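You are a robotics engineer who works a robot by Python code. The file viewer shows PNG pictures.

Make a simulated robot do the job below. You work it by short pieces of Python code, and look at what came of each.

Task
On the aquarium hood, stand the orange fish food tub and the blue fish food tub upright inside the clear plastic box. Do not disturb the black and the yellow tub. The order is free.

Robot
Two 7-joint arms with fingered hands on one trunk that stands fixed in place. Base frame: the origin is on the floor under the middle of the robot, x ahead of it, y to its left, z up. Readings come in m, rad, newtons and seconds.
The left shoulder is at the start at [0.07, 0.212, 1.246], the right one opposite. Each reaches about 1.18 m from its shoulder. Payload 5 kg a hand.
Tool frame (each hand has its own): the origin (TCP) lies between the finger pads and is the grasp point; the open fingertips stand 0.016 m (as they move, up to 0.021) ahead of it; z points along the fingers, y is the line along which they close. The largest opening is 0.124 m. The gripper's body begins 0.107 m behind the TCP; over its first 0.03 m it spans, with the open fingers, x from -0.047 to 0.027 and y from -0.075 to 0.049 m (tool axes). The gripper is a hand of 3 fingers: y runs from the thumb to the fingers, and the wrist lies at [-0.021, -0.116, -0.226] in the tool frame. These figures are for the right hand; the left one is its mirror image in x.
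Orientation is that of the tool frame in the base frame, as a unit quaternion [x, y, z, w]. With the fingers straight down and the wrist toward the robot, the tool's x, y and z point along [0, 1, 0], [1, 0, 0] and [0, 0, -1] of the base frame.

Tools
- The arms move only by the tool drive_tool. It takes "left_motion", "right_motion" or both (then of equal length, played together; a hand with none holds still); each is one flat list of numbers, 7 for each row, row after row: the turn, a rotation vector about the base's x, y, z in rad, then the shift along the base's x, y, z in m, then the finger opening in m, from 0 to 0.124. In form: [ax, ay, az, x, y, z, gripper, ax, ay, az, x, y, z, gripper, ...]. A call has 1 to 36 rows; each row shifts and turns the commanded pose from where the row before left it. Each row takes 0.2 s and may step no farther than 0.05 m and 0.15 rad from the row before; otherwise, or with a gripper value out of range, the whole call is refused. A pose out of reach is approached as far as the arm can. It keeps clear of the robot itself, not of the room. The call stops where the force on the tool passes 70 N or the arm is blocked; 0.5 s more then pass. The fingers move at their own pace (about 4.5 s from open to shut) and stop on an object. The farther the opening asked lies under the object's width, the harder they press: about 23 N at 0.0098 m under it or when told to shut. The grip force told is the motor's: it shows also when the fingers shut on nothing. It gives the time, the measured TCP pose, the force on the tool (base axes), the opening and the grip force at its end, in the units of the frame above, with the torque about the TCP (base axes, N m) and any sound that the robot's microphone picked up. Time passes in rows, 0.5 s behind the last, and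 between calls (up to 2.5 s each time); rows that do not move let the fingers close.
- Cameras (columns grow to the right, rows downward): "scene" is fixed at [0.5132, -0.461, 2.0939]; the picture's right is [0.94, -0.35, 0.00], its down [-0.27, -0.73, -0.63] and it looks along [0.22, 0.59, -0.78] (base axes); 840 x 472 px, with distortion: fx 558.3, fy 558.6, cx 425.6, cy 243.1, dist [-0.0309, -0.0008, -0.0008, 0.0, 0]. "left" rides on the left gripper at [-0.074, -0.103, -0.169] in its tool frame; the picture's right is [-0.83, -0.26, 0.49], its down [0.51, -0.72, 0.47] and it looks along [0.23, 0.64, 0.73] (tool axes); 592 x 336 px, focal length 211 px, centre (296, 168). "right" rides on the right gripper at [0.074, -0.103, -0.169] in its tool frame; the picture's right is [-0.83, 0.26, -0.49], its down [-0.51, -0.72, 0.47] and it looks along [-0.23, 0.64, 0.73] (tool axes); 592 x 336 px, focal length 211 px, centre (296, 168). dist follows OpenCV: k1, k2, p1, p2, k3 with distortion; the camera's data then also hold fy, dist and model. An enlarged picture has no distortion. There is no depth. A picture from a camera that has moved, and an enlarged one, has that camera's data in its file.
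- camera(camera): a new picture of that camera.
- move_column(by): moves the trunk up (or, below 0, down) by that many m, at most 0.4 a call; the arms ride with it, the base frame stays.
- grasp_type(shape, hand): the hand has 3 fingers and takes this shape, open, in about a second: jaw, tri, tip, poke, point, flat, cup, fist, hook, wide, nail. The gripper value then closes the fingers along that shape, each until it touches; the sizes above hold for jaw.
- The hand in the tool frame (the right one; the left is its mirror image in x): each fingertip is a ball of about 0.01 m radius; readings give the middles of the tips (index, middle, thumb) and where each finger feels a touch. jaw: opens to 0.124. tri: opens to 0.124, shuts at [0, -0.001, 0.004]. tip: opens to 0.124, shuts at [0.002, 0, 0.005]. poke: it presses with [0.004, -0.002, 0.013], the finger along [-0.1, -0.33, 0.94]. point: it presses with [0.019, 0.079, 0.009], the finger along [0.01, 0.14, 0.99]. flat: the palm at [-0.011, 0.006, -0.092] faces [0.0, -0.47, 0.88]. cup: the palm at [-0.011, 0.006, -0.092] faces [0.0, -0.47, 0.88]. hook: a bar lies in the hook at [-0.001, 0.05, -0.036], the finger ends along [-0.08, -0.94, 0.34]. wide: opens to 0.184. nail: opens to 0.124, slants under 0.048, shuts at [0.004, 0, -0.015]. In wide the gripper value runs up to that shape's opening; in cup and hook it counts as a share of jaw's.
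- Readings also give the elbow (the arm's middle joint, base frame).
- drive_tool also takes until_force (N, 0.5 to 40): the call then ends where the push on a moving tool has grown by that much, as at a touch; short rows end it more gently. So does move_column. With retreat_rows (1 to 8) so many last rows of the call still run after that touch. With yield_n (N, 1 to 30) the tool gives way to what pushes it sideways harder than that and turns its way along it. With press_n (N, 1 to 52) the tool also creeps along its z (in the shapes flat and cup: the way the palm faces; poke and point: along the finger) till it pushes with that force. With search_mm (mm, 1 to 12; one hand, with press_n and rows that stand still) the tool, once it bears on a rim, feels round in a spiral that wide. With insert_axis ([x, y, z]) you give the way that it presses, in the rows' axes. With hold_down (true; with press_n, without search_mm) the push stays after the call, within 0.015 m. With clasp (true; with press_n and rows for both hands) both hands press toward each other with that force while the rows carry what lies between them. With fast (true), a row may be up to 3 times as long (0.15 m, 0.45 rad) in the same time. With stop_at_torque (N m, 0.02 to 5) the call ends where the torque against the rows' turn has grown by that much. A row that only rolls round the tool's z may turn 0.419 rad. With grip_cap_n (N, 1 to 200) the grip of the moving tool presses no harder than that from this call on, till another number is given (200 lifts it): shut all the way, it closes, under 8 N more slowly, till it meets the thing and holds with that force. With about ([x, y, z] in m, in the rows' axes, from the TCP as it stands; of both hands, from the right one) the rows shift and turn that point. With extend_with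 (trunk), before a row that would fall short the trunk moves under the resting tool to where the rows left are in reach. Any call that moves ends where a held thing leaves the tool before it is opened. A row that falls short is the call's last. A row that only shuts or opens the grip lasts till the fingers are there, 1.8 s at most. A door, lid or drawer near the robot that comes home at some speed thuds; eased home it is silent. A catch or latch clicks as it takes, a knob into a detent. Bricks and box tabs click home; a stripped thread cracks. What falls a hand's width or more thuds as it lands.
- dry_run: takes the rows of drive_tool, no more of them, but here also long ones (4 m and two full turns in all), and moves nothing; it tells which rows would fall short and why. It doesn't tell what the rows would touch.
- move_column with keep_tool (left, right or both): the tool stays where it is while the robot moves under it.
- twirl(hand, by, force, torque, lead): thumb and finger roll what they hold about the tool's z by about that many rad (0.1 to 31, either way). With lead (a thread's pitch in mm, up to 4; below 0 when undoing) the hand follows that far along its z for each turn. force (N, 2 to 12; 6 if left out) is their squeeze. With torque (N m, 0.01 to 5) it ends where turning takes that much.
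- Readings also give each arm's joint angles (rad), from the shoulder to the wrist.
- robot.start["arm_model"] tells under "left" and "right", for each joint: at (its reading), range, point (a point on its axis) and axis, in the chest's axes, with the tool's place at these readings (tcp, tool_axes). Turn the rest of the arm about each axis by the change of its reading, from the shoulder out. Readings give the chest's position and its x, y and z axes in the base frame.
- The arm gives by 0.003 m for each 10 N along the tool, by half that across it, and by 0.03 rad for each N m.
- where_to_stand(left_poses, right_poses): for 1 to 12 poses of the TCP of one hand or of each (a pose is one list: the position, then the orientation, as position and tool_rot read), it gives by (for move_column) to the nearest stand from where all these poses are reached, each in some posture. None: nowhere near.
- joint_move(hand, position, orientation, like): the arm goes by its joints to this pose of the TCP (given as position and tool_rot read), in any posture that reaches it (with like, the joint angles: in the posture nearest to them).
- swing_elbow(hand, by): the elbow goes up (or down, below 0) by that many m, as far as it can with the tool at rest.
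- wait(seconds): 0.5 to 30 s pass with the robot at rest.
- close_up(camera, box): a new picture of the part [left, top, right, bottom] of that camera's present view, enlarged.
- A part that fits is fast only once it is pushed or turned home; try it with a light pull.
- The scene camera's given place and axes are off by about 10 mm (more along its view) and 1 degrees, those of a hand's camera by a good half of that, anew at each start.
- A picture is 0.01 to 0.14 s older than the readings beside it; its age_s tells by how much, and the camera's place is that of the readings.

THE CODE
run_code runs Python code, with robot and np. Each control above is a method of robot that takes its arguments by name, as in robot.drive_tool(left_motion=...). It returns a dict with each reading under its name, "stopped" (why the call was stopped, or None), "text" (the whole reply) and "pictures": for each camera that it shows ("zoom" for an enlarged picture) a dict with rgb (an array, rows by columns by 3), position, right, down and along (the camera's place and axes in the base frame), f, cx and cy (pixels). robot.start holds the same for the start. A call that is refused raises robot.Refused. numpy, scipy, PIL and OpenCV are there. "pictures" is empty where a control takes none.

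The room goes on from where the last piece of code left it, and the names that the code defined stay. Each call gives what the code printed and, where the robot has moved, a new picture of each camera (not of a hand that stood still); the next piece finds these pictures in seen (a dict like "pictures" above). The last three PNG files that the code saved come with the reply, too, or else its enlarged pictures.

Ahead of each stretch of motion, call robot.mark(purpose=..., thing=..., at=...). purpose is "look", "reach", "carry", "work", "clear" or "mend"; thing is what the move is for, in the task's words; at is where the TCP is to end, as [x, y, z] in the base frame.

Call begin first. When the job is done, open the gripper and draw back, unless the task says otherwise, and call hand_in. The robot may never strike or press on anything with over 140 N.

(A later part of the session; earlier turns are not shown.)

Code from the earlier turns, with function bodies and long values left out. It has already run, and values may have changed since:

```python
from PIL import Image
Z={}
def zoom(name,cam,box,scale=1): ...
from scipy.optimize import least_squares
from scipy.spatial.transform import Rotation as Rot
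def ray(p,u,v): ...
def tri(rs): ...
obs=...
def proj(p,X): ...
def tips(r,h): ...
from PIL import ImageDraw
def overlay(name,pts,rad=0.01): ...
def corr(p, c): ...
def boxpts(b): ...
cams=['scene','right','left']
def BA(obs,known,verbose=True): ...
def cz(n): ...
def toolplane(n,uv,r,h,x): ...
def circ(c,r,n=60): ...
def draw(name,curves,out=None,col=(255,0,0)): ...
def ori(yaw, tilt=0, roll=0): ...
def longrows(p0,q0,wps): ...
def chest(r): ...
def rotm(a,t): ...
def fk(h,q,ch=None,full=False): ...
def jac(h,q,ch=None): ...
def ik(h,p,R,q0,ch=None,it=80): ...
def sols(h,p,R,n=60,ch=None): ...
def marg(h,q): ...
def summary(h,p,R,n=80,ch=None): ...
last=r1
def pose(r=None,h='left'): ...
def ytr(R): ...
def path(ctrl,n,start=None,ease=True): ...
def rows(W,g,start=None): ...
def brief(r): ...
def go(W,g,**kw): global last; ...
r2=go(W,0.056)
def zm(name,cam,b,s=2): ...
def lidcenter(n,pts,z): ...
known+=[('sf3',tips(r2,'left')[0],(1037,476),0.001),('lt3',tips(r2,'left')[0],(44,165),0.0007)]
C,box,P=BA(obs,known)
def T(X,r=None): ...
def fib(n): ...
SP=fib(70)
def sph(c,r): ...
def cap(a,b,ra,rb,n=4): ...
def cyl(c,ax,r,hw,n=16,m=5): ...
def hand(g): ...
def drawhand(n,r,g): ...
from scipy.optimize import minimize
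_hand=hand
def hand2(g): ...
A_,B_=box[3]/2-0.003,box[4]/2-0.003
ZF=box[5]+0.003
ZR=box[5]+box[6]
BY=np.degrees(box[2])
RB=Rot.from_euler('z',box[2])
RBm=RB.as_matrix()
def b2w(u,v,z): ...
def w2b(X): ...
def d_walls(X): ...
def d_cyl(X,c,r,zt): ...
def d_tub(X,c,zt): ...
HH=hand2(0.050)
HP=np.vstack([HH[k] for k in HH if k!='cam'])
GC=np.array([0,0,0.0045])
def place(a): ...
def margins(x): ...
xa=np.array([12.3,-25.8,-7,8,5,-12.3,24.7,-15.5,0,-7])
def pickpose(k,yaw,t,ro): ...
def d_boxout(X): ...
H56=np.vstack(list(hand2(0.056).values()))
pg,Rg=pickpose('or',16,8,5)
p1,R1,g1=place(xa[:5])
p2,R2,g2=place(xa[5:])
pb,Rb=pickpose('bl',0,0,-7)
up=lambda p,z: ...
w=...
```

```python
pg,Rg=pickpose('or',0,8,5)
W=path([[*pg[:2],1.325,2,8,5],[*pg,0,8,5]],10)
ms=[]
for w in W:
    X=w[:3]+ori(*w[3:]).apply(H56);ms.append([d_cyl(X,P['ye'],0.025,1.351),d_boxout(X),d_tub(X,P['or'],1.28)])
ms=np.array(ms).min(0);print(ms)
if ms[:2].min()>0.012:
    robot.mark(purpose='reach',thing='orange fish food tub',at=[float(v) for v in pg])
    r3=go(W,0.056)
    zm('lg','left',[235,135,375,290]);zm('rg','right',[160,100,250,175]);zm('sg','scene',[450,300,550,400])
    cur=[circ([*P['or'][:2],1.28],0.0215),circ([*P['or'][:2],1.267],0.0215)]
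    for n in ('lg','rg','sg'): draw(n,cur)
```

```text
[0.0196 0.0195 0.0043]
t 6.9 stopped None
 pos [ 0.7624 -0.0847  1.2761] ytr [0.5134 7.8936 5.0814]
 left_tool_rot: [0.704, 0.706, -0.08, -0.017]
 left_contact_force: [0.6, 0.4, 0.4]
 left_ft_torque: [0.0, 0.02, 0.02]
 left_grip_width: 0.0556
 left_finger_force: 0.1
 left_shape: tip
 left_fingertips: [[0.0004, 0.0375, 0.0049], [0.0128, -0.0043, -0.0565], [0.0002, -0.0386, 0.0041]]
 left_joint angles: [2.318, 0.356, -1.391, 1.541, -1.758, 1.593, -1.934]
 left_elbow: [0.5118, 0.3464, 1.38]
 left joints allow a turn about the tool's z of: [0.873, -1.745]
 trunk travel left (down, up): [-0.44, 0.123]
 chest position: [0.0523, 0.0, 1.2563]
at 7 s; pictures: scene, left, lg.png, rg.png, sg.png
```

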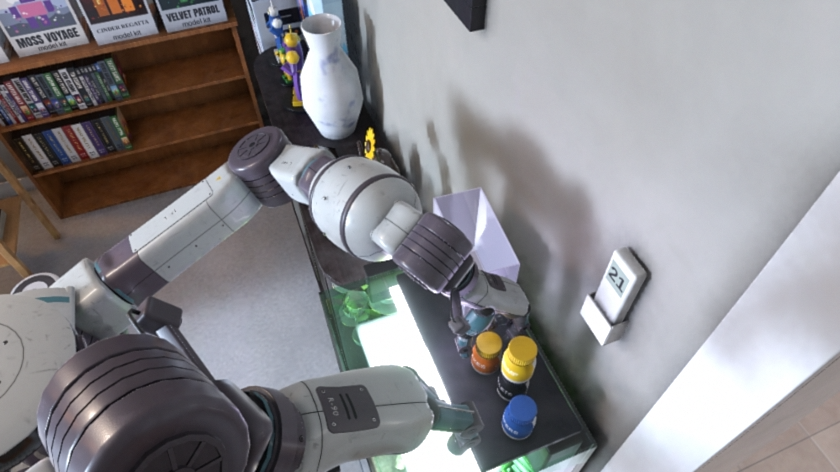

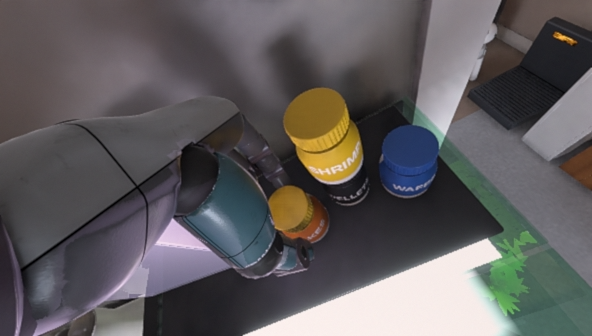

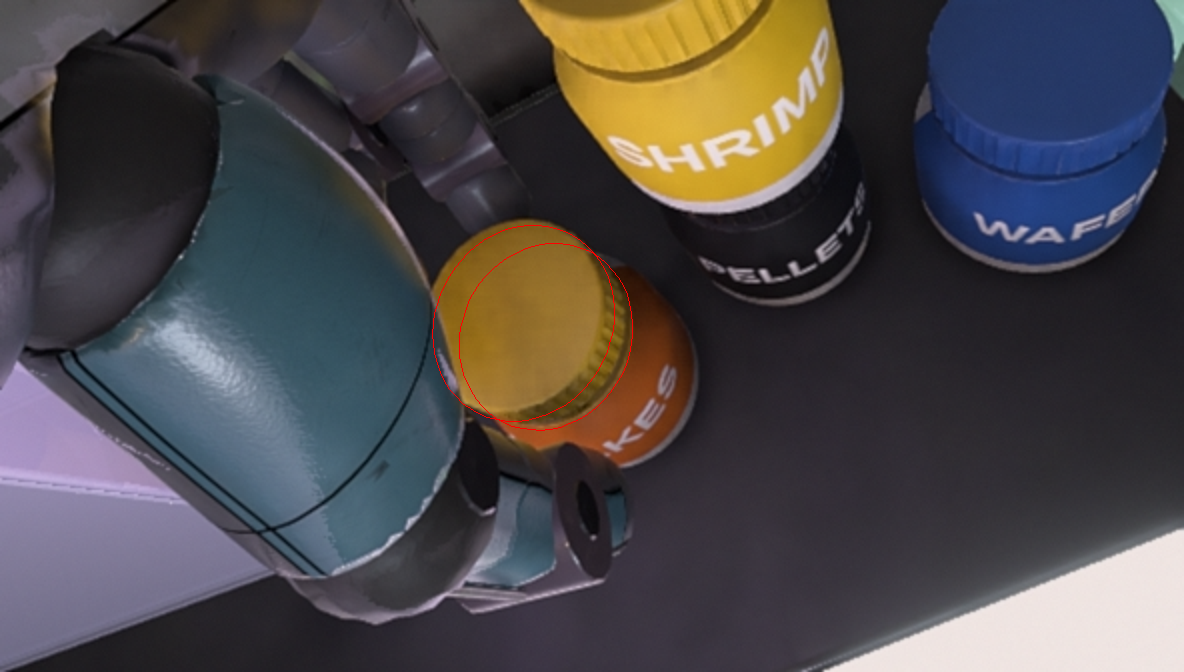

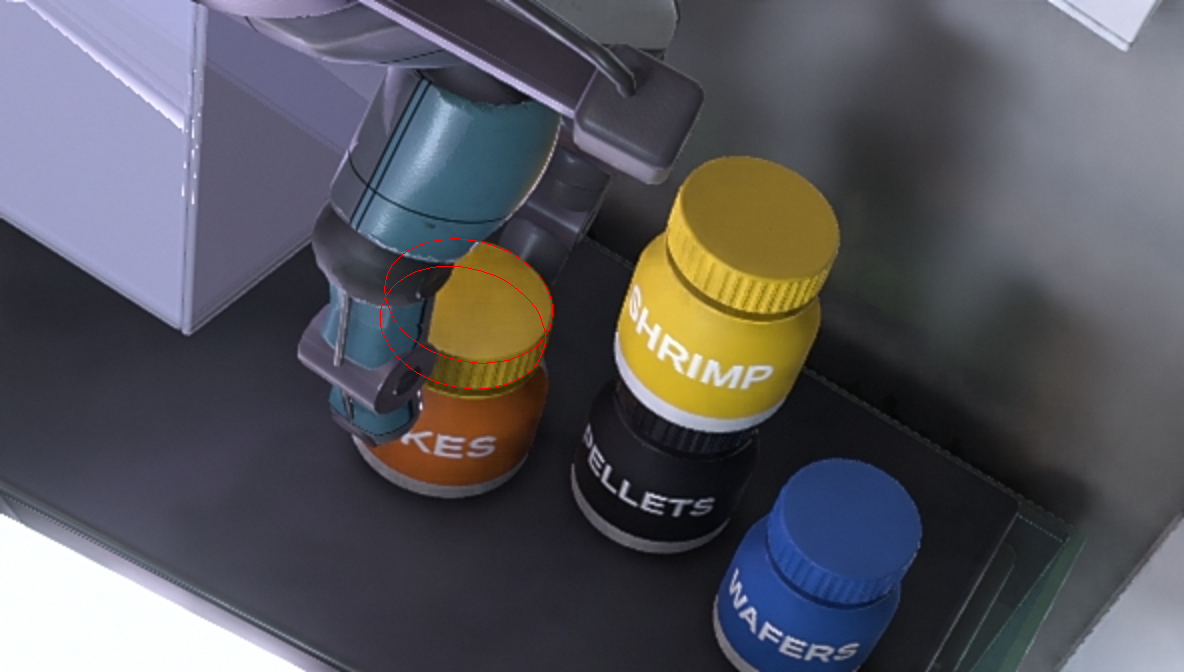

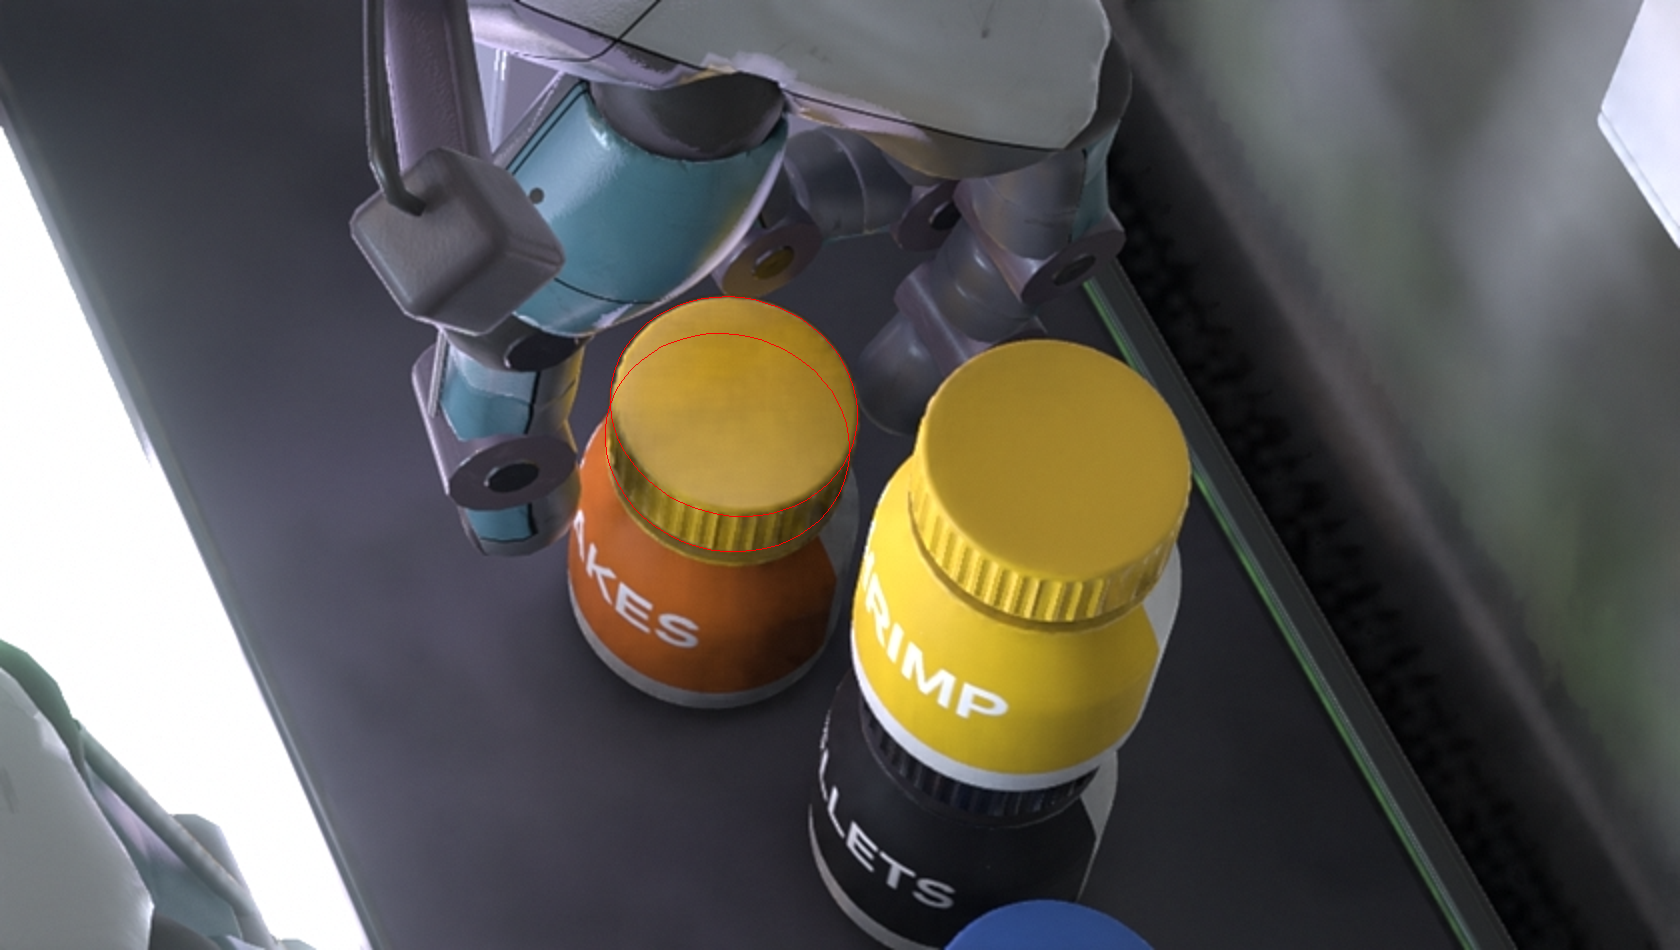

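```python
zm('lg2','left',[262,80,450,245])
obs['or']['lg']=lidcenter('lg',[(522,220),(603,300),(505,413),(455,250),(575,375),(585,245)],1.28)
print(r3['left_tool_rot'])
```

```text
lg [ 0.7653 -0.0842  0.0215] 0.00041170839266708656
[0.704, 0.706, -0.08, -0.017]
at 7 s; pictures: lg2.png
```

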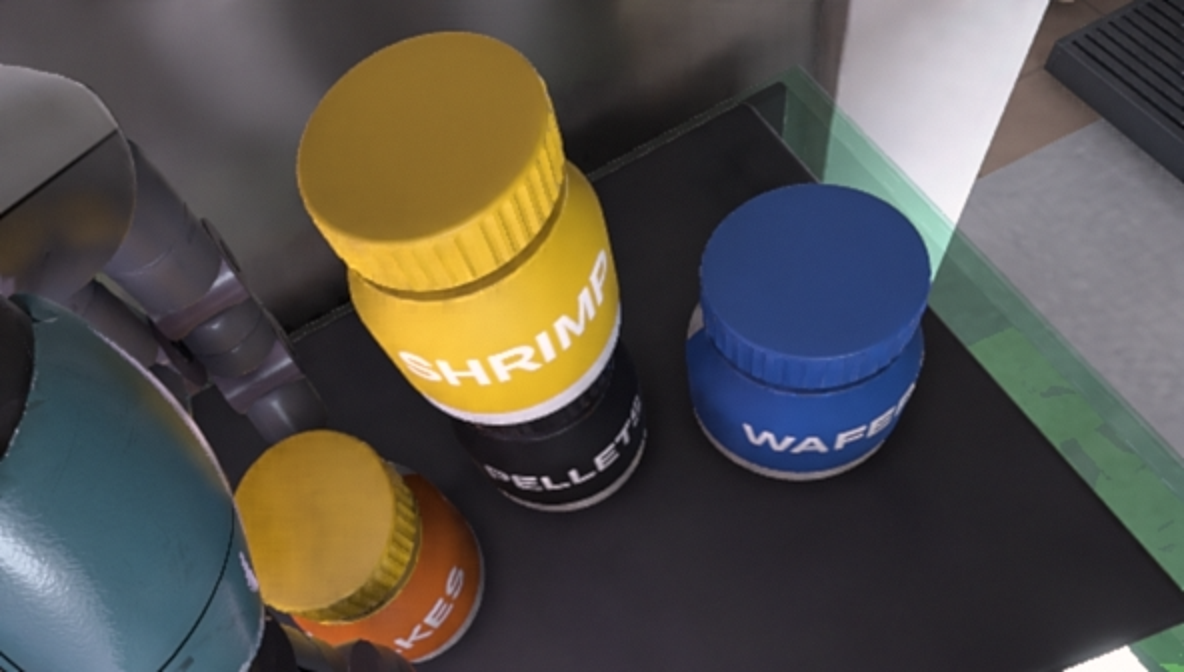

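```python
obs['ye']['lg2']=lidcenter('lg2',[(445,32),(299,165),(395,247),(551,108),(350,68),(505,200)],1.3516)
obs['bl']['lg2']=lidcenter('lg2',[(815,184),(701,272),(815,360),(929,268),(735,209),(895,210)],1.28)
tobs={'tIP':{'lt3':(171,579),'rf3':(372,566),'sg':(513,475),'lg':(588,512),'rg':(408,380)},
'iPIP':{'sf3':(1272,283),'lf3':(650,162),'sg':(1075,267)},
'cable':{'sf3':(550,725),'rf3':(912,292),'sg':(410,203),'rg':(627,88)},
'tline':{'rf3':(355,355),'lf3':(525,560),'rg':(374,193),'lg':(261,530)}}
def BA2(verbose=True):
    free=[k for k in obs if k not in boxpts(np.zeros(7))];tf=list(tobs)
    x0=np.r_[np.concatenate([C[c] for c in cams]),box,np.concatenate([tri([ray(cz(n),*uv) for n,uv in obs[k].items()])[0] for k in free]),np.tile([0,0,-0.05],len(tf))]
    used={n for o in list(obs.values())+list(tobs.values()) for n in o}|{k[0] for k in known}
    labels=[]
    def res(x):
        Cc={c:x[6*i:6*i+6] for i,c in enumerate(cams)}
        Pp=boxpts(x[18:25]); Pp.update({k:x[25+3*i:28+3*i] for i,k in enumerate(free+tf)})
        ZZ={n:corr(Z[n],Cc[Z[n]['cam']]) for n in used};r=[];labels.clear()
        def add(k,n,X,uv,s):
            p=ZZ[n];mpp=abs((X-p['position'])@p['along'])/p['f']/p['scale']
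            r.extend((proj(p,X)[0]-uv)*mpp/np.hypot(s,1.5*mpp));labels.extend([(k,n)]*2)
        for k,o in obs.items():
            for n,uv in o.items(): add(k,n,Pp[k],uv,0.0004)
        for k,o in tobs.items():
            for n,uv in o.items():
                pp,R=pose(Z[n]['r']);add(k,n,pp+R.apply(Pp[k]),uv,0.0005)
        for n,X,uv,s in known: add('known',n,X,uv,s)
        r+=list(Cc['scene']/np.array([.007,.007,.012,.012,.012,.012]))
        for c in cams[1:]: r+=list(Cc[c]/np.array([.004,.004,.006,.007,.007,.007]))
        return np.array(r)
    s=least_squares(res,x0);x=s.x
    Cc={c:x[6*i:6*i+6] for i,c in enumerate(cams)};Pp={k:x[25+3*i:28+3*i] for i,k in enumerate(free+tf)}
    print(s.cost,len(s.fun),[(l,round(f,1)) for l,f in zip(labels,s.fun) if abs(f)>1.8]);print(Cc);print('box',x[18:25])
    for k in ['or','ye','bl','frw']+tf: print(k,Pp[k])
    return Cc,x[18:25],Pp
C,box,P=BA2()
print(tips(last,'left'))
```

```text
lg2 [ 0.786  -0.1461  0.0216] 0.0004487280586304293
lg2 [ 0.7647 -0.2058  0.0211] 0.00018224860689546735
70.66315696763795 192 [(('tFL', 'lb'), np.float64(2.5)), (('or', 'lg'), np.float64(1.9)), (('ye', 'rt'), np.float64(2.0)), (('ye', 'lg2'), np.float64(1.9)), (('hTL', 'lw3'), np.float64(-1.9)), (('tIP', 'lg'), np.float64(1.8)), (('tline', 'lf3'), np.float64(-1.8)), (('tline', 'lg'), np.float64(2.6)), (('known', 'sl'), np.float64(-2.3)), (('known', 'lf'), np.float64(2.1)), (('known', 'sf3'), np.float64(-2.3)), (('known', 'lt3'), np.float64(-3.2))]
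{'scene': array([-0.0085,  0.0056, -0.0068, -0.0001,  0.0098,  0.0139]), 'right': array([ 0.0038, -0.0017,  0.0036,  0.0037,  0.0045,  0.0033]), 'left': array([ 0.0001,  0.0012,  0.005 , -0.0038,  0.0044, -0.0006])}
box [ 0.802   0.0706 -0.0838  0.0894  0.1786  1.2114  0.169 ]
or [ 0.7632 -0.0859  1.2813]
ye [ 0.7827 -0.1465  1.3526]
bl [ 0.7632 -0.206   1.28  ]
frw [0.9002 0.2831 1.6098]
tIP [-0.0129 -0.0509 -0.0208]
iPIP [-0.0172  0.0508 -0.0414]
cable [-0.078  -0.1246 -0.1994]
tline [-0.0034 -0.0607 -0.0858]
[[ 0.7989 -0.0849  1.2661]
 [ 0.7657 -0.0669  1.3313]
 [ 0.7236 -0.0847  1.2773]]
at 7 s; pictures: none, as the robot has not moved
```

```python
def setbox():
    global A_,B_,ZF,ZR,BY,RB,RBm
    A_,B_=box[3]/2-0.003,box[4]/2-0.003;ZF=box[5]+0.003;ZR=box[5]+box[6];BY=np.degrees(box[2]);RB=Rot.from_euler('z',box[2]);RBm=RB.as_matrix()
setbox()
last=robot.drive_tool(left_motion=[0,0,0,0,0,0,0.030]*2,grip_cap_n=10);brief(last);r4=last
zm('lh','left',[235,135,375,290]);zm('sh4','scene',[450,300,550,400])
cur=[circ(P['or'],0.0215),circ([*P['or'][:2],box[5]+.001],0.025)]
for n in ('lh','sh4'): draw(n,cur)
```

```text
t 8.5 stopped None
 pos [ 0.7625 -0.0848  1.2764] ytr [0.5134 7.8936 5.0814]
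 left_tool_rot: [0.704, 0.706, -0.08, -0.017]
 left_contact_force: [0.2, 0.1, 0.2]
 left_mean force: [-0.02, 0.03, 0.01]
 left_ft_torque: [0.01, -0.01, 0.0]
 left_grip_width: 0.0354
 left_finger_force: 10.3
 left_shape: tip
 left_fingertips: [[-0.0017, 0.0254, 0.0047], [0.013, -0.0053, -0.066], [0.0, -0.0301, 0.0022]]
 left_touch: [[-0.0008, 0.0199, 0.0042], -, [-0.0018, -0.0218, 0.0023]]
 left_joint angles: [2.318, 0.356, -1.391, 1.541, -1.758, 1.593, -1.934]
 left_elbow: [0.5095, 0.3469, 1.3826]
 left joints allow a turn about the tool's z of: [0.873, -1.745]
 trunk travel left (down, up): [-0.44, 0.123]
 chest position: [0.0524, -0.0001, 1.2563]
at 8 s; pictures: scene, left, lh.png, sh4.png
```

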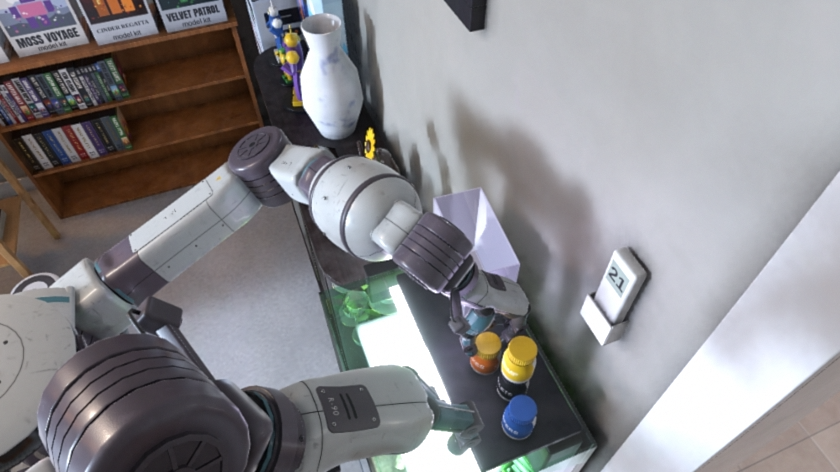

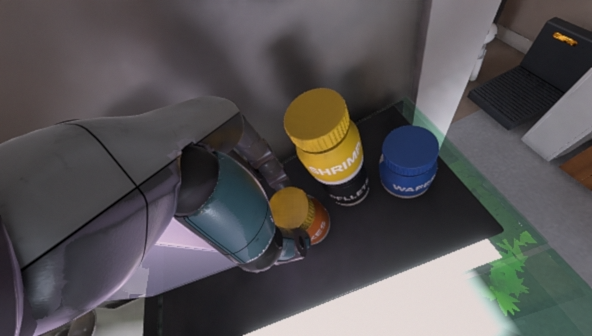

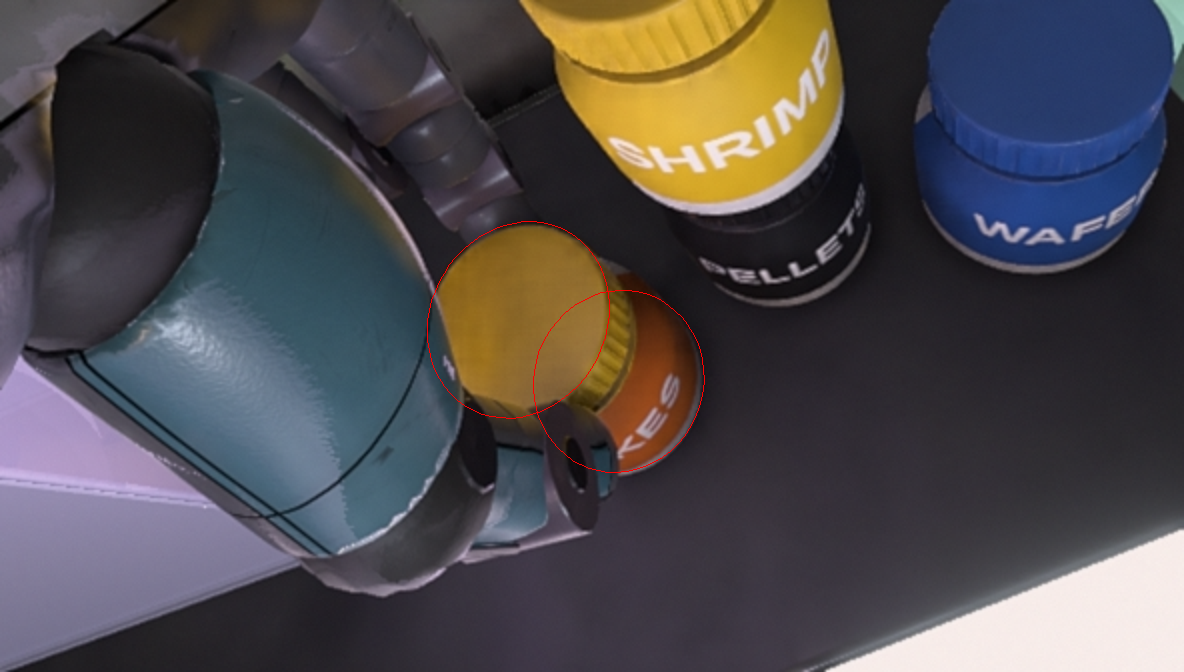

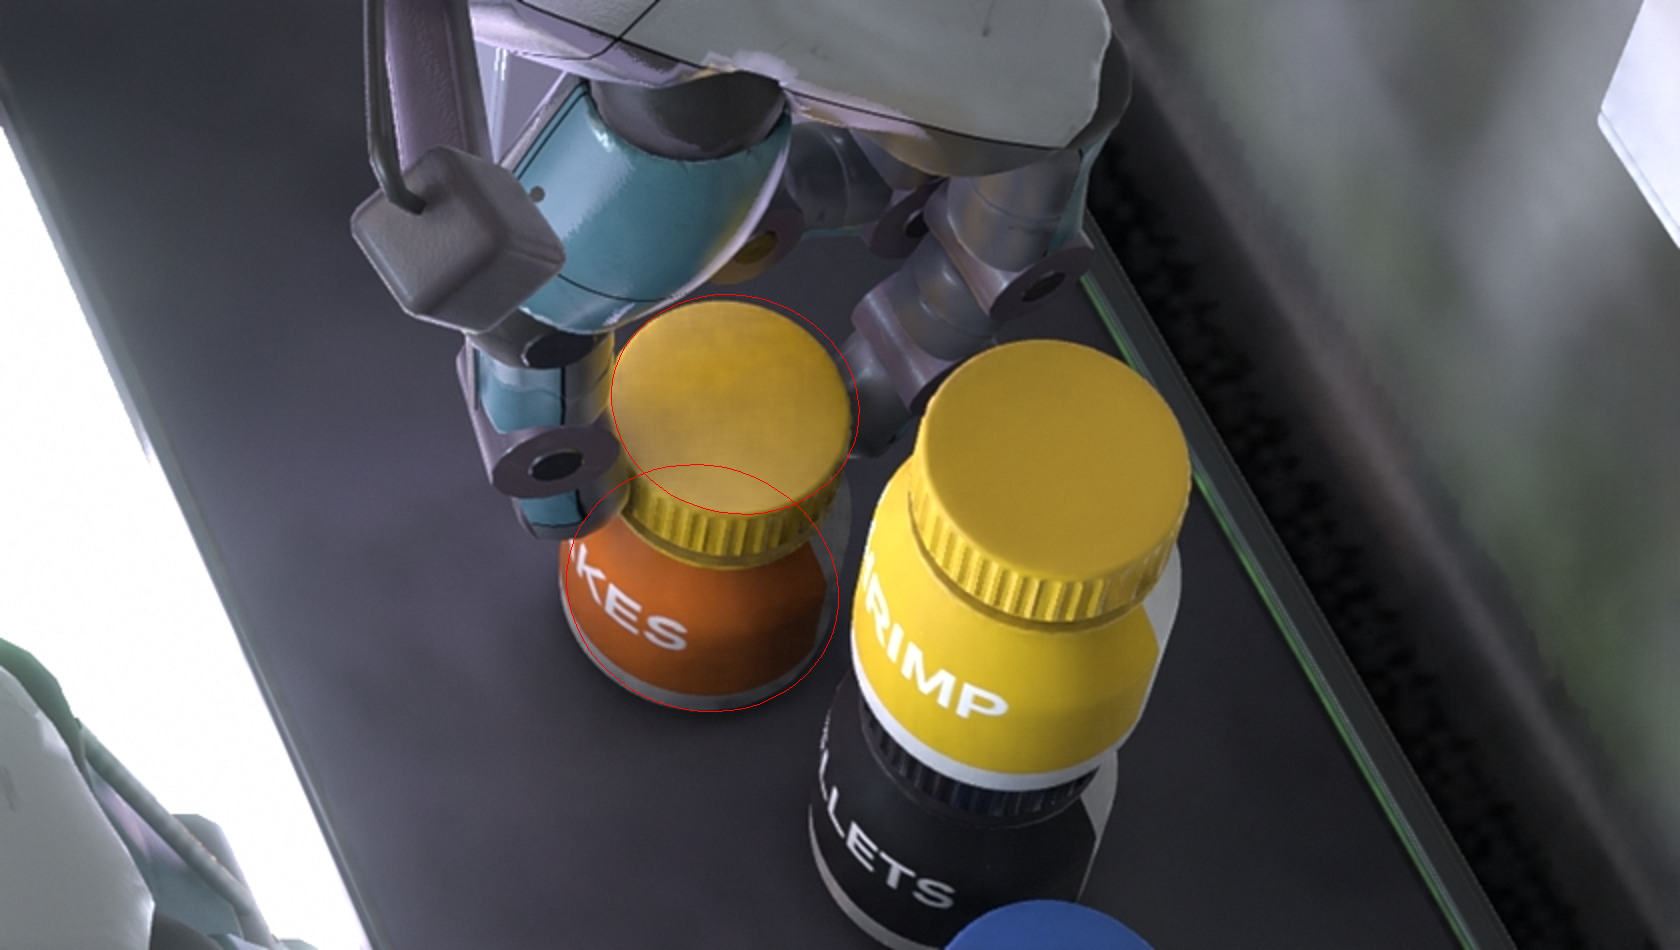

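```python
p1,R1,g1=place(xa[:5]);y1=ytr(R1);p0=pose()[0]
W=path([[p0[0],p0[1]+0.002,1.36,0,8,5],[p0[0],p0[1]+0.010,1.44,12,8,5],[0.768,-0.065,1.482,30,8,5],[0.805,0.035,1.482,y1[0]-3,8,5],[p1[0],p1[1]+0.004,1.456,*y1]],24)
tubpts=np.vstack([circ([0,0,-0.065],0.025),circ([0,0,-0.04],0.025),circ([0,0,-0.018],0.025)])
ms=[]
for w in W:
    X=np.vstack([w[:3]+ori(*w[3:]).apply(H56),w[:3]+tubpts]);ms.append([d_cyl(X,P['ye'],0.025,1.353),d_boxout(X),0.9-X[:,0].max()])
print(np.array(ms).T)
robot.mark(purpose='carry',thing='orange fish food tub',at=[float(v) for v in p1])
if np.min(ms)>0.009:
    r5=go(W,0.030)
    zm('l5','left',[150,100,450,336]);zm('s5','scene',[410,150,570,340]);zm('r5','right',[70,0,230,150])
```

```text
[[0.015  0.0152 0.0155 0.016  0.0168 0.018  0.0196 0.0217 0.027  0.04   0.053  0.0637 0.0729 0.0816 0.0906 0.0999 0.1097 0.1199 0.13   0.1387 0.1451 0.1493
  0.1515 0.1521]
 [0.0179 0.0177 0.0191 0.0211 0.0317 0.0315 0.038  0.0369 0.0343 0.0316 0.0331 0.034  0.0336 0.0343 0.0359 0.0365 0.0364 0.0353 0.0327 0.0287 0.0233 0.0174
  0.0125 0.0106]
 [0.0706 0.0706 0.0706 0.0706 0.0707 0.0704 0.07   0.0695 0.0689 0.0681 0.0673 0.066  0.0645 0.0633 0.0623 0.0617 0.0612 0.0607 0.0603 0.0525 0.0431 0.0365
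  0.0331 0.0321]]
t 13.8 stopped None
 pos [0.8106 0.0472 1.4545] ytr [77.6792  7.9941  5.1421]
 left_tool_rot: [0.11, 0.99, -0.074, 0.037]
 left_contact_force: [-0.6, 0.1, -0.4]
 left_ft_torque: [-0.01, 0.0, 0.0]
 left_grip_width: 0.0354
 left_finger_force: 10.2
 left_shape: tip
 left_fingertips: [[-0.0011, 0.0258, 0.0058], [0.0129, -0.0036, -0.071], [0.0001, -0.0303, 0.0043]]
 left_touch: [[-0.0021, 0.0198, 0.0025], -, [-0.0014, -0.0228, 0.0021]]
 left_joint angles: [2.756, 0.159, -1.876, 0.967, -1.407, 2.007, -1.155]
 left_elbow: [0.4376, 0.2531, 1.5542]
 left joints allow a turn about the tool's z of: [2.094, -0.349]
 trunk travel left (down, up): [-0.44, 0.123]
 chest position: [0.0537, 0.0007, 1.2556]
at 14 s; pictures: scene, left, l5.png, s5.png, r5.png
```

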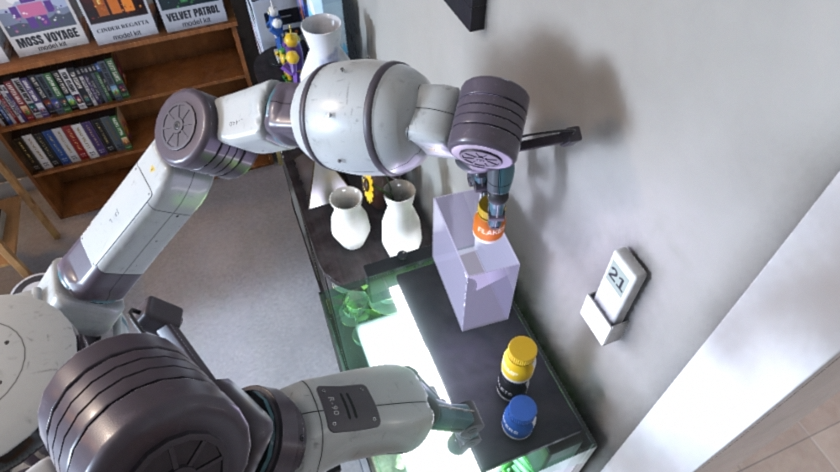

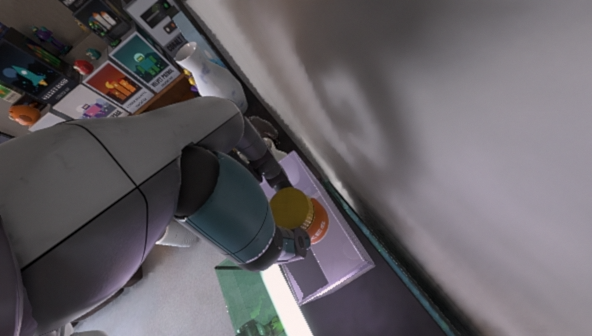

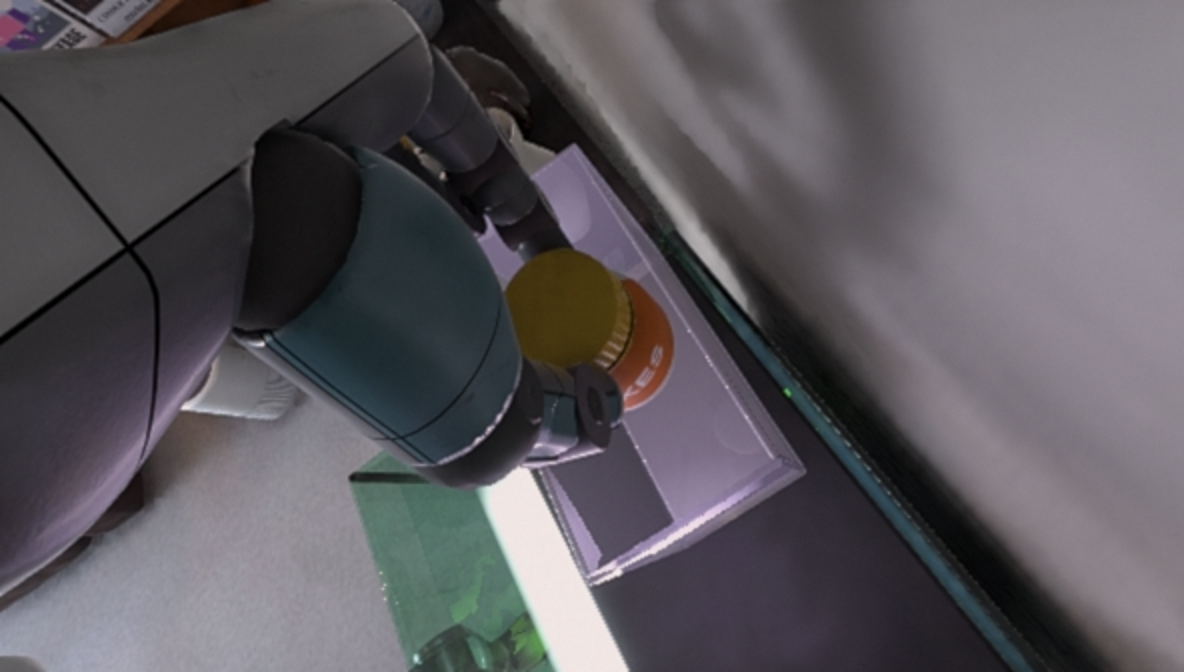

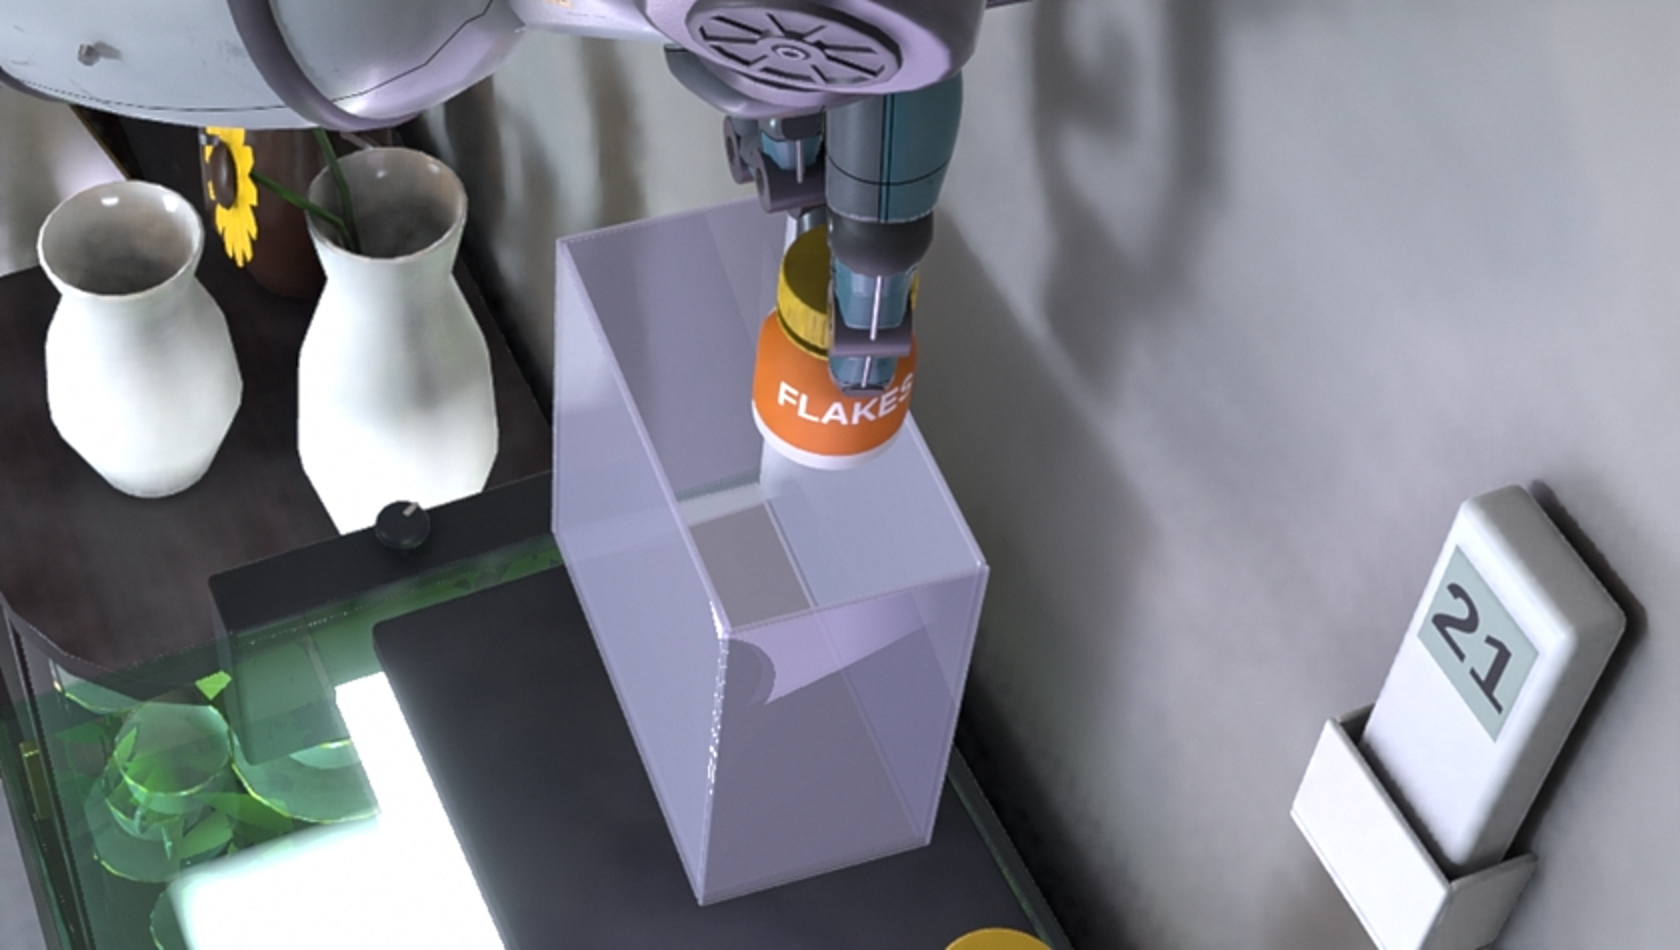

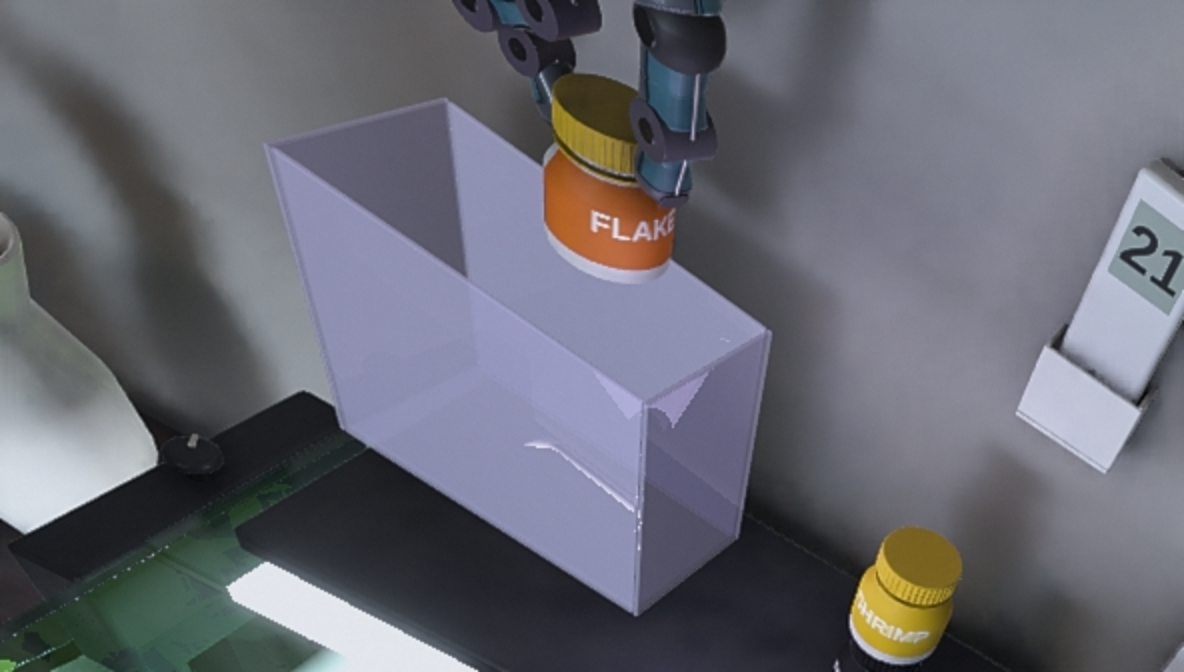

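```python
obs['tBL']['l5']=(576,143);obs['tBR']['l5']=(807,472);obs['tFR']['l5']=(590,587)
C,box,P=BA2();setbox()
zm('l5b','left',[255,140,395,312]);zm('s5b','scene',[455,172,525,250]);zm('r5b','right',[115,0,190,72])
def boxcurves():
    o=[]
    for a,b,z in ((box[3]/2,box[4]/2,ZR),(A_,B_,ZR)):
        o.append(np.array([b2w(s*a,t*b,z) for s,t in ((1,1),(1,-1),(-1,-1),(-1,1),(1,1))]))
    return o
lidT=T(P['or']+[-0.001,-0.0003,0],r4);botT=T(np.r_[P['or'][:2]+[-0.001,-0.0003],box[5]],r4);upT=(lidT-botT)/np.linalg.norm(lidT-botT)
def circ3(c,n,r):
    u=np.cross(n,[1,0,0]);u/=np.linalg.norm(u);v=np.cross(n,u);a=np.linspace(0,2*np.pi,80);return c+r*(np.outer(np.cos(a),u)+np.outer(np.sin(a),v))
pp,R=pose();cur=[circ3(pp+R.apply(lidT),R.apply(upT),0.0215),circ3(pp+R.apply(botT+.001*upT),R.apply(upT),0.025)]+boxcurves()
for n in ('l5b','s5b','r5b'): draw(n,cur)
print(w2b(pp+R.apply([lidT,botT])))
```

```text
127.37778648659119 198 [(('tFL', 'lb'), np.float64(2.6)), (('tBL', 'l5'), np.float64(2.5)), (('tBR', 'sb'), np.float64(1.9)), (('tBR', 'lb'), np.float64(-1.9)), (('tBR', 'l5'), np.float64(-7.9)), (('tBR', 'l5'), np.float64(-3.9)), (('tFR', 'l5'), np.float64(2.3)), (('hBR', 'lw3'), np.float64(-1.8)), (('hTL', 'rw'), np.float64(-1.8)), (('hTL', 'rw'), np.float64(1.9)), (('hTL', 'lw3'), np.float64(-2.4)), (('tIP', 'lg'), np.float64(1.8)), (('tline', 'lf3'), np.float64(-1.9)), (('tline', 'lg'), np.float64(2.5)), (('known', 'sl'), np.float64(-2.1)), (('known', 'sl'), np.float64(-3.3)), (('known', 'lf'), np.float64(2.0)), (('known', 'sf3'), np.float64(-2.1)), (('known', 'lt3'), np.float64(-3.2))]
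{'scene': array([-0.0096,  0.0065, -0.0062,  0.0011,  0.0121,  0.0139]), 'right': array([ 0.0036, -0.0017,  0.0045,  0.0045,  0.0051,  0.005 ]), 'left': array([ 0.0001,  0.0008,  0.0062, -0.0013,  0.0044,  0.0007])}
box [ 0.803   0.07   -0.0858  0.0897  0.1788  1.2126  0.1684]
or [ 0.7642 -0.0861  1.2816]
ye [ 0.7834 -0.1466  1.3528]
bl [ 0.764  -0.2059  1.2802]
frw [0.9008 0.2822 1.6102]
tIP [-0.0131 -0.0499 -0.021 ]
iPIP [-0.0176  0.0514 -0.0417]
cable [-0.0783 -0.1244 -0.1996]
tline [-0.0037 -0.0596 -0.0857]
[[ 0.0112 -0.0215  1.4597]
 [ 0.0113 -0.0217  1.3907]]
at 14 s; pictures: l5b.png, s5b.png, r5b.png
```

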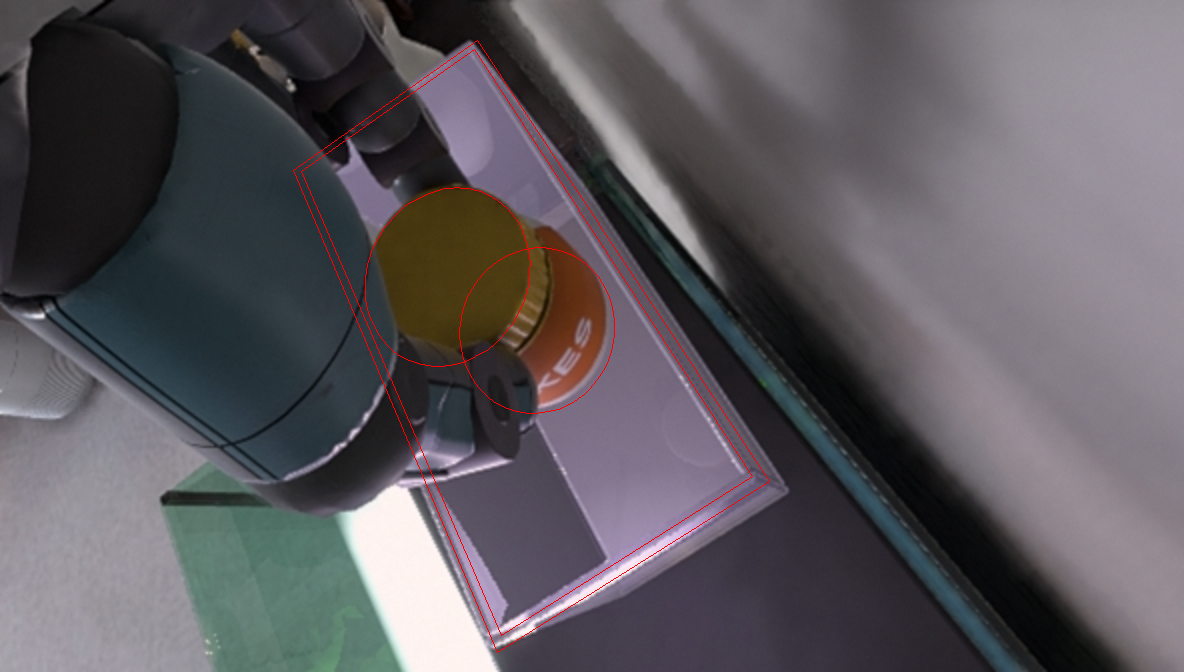

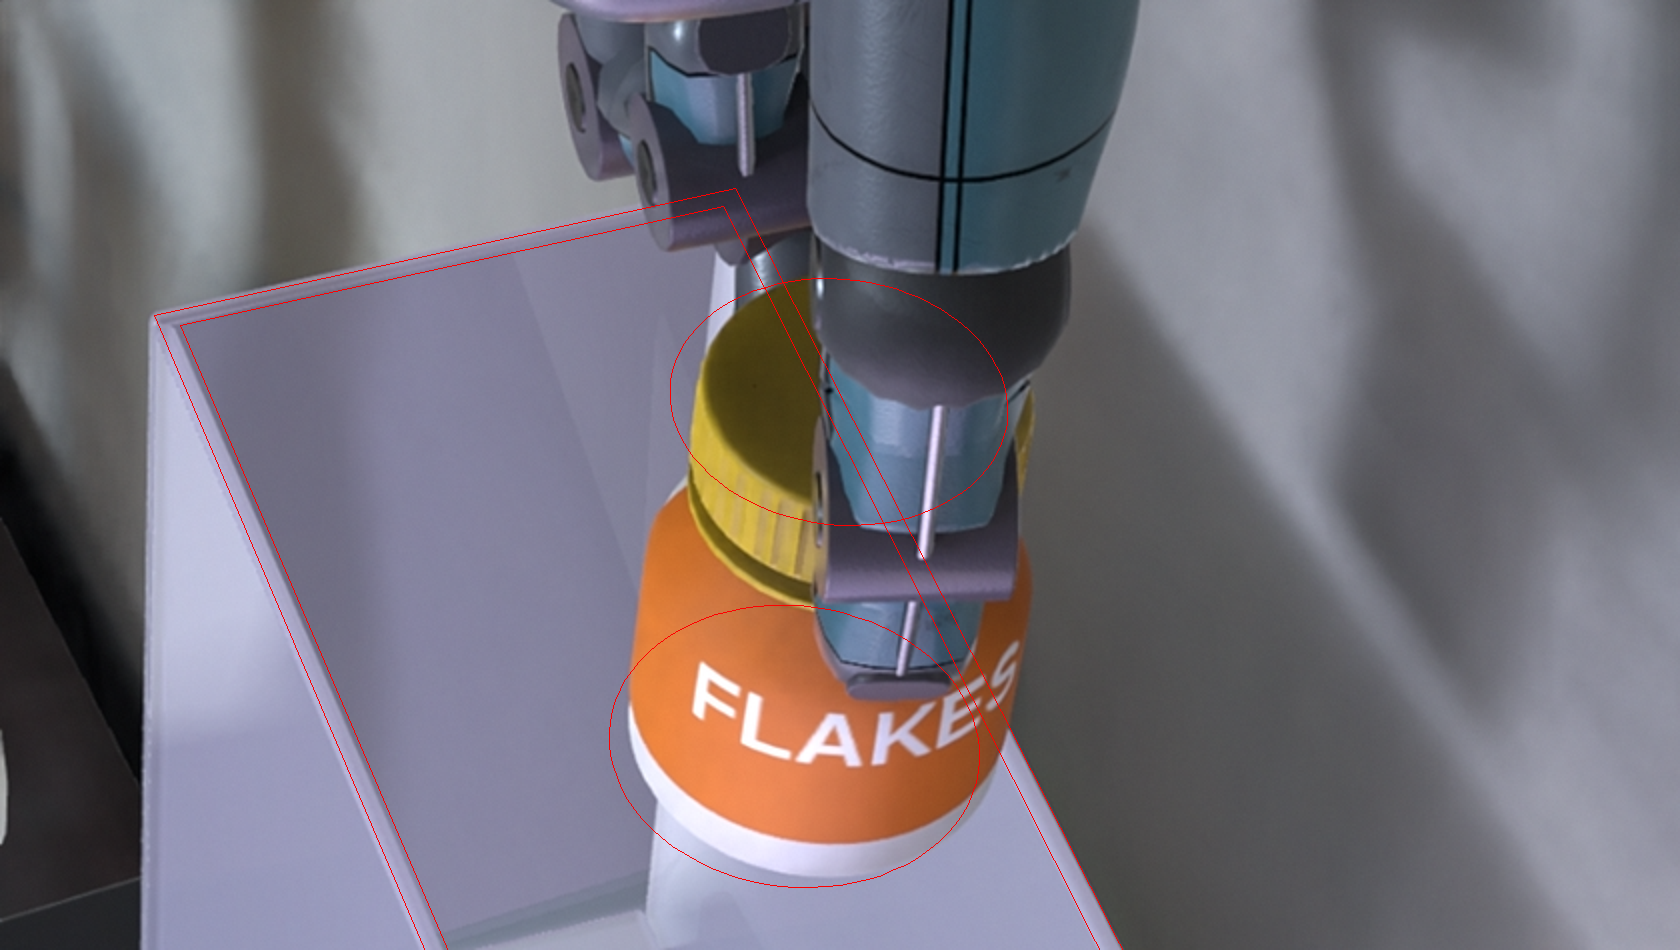

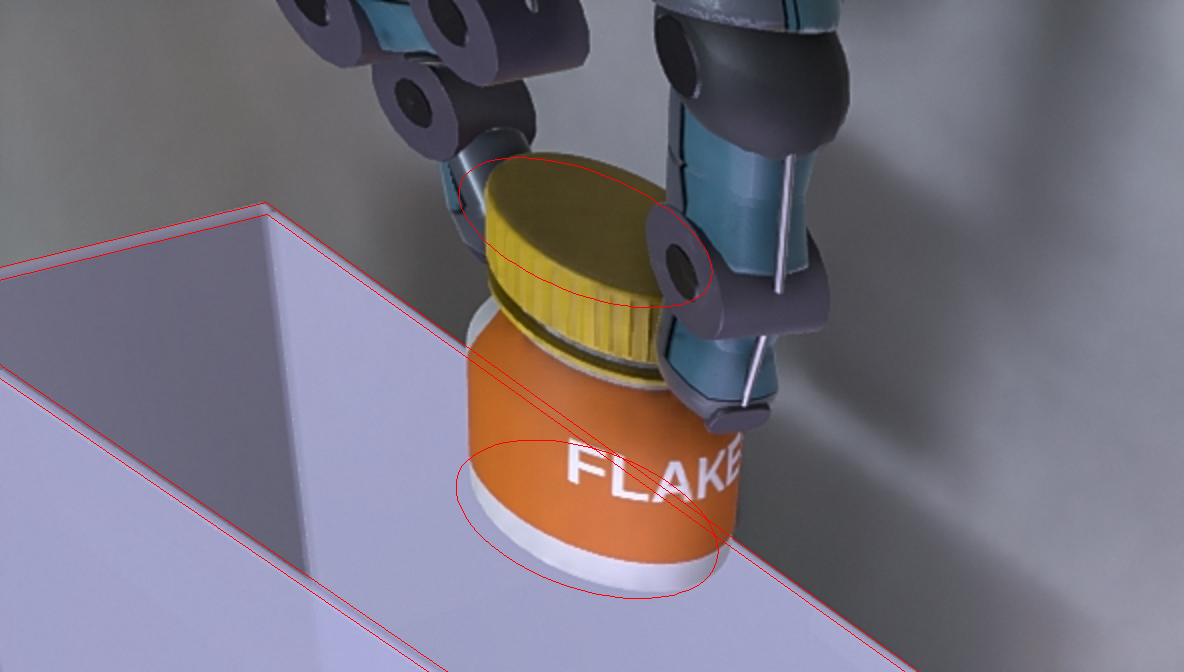

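```python
print(Z['l5b']['position'],pp+R.apply([-0.074,-0.103,-0.169]), Z['lh']['position'],pose(r4)[0]+pose(r4)[1].apply([-0.074,-0.103,-0.169]))
del obs['tBR']['l5']
zm('l5c','left',[345,245,385,285]);zm('l5d','left',[283,285,323,315]);zm('l5e','left',[275,140,315,170])
```

```text
[ 0.8512 -0.0422  1.6424] [ 0.8499 -0.0417  1.6421] [ 0.6835 -0.1438  1.4629] [ 0.6842 -0.1431  1.4638]
at 14 s; pictures: l5c.png, l5d.png, l5e.png
```

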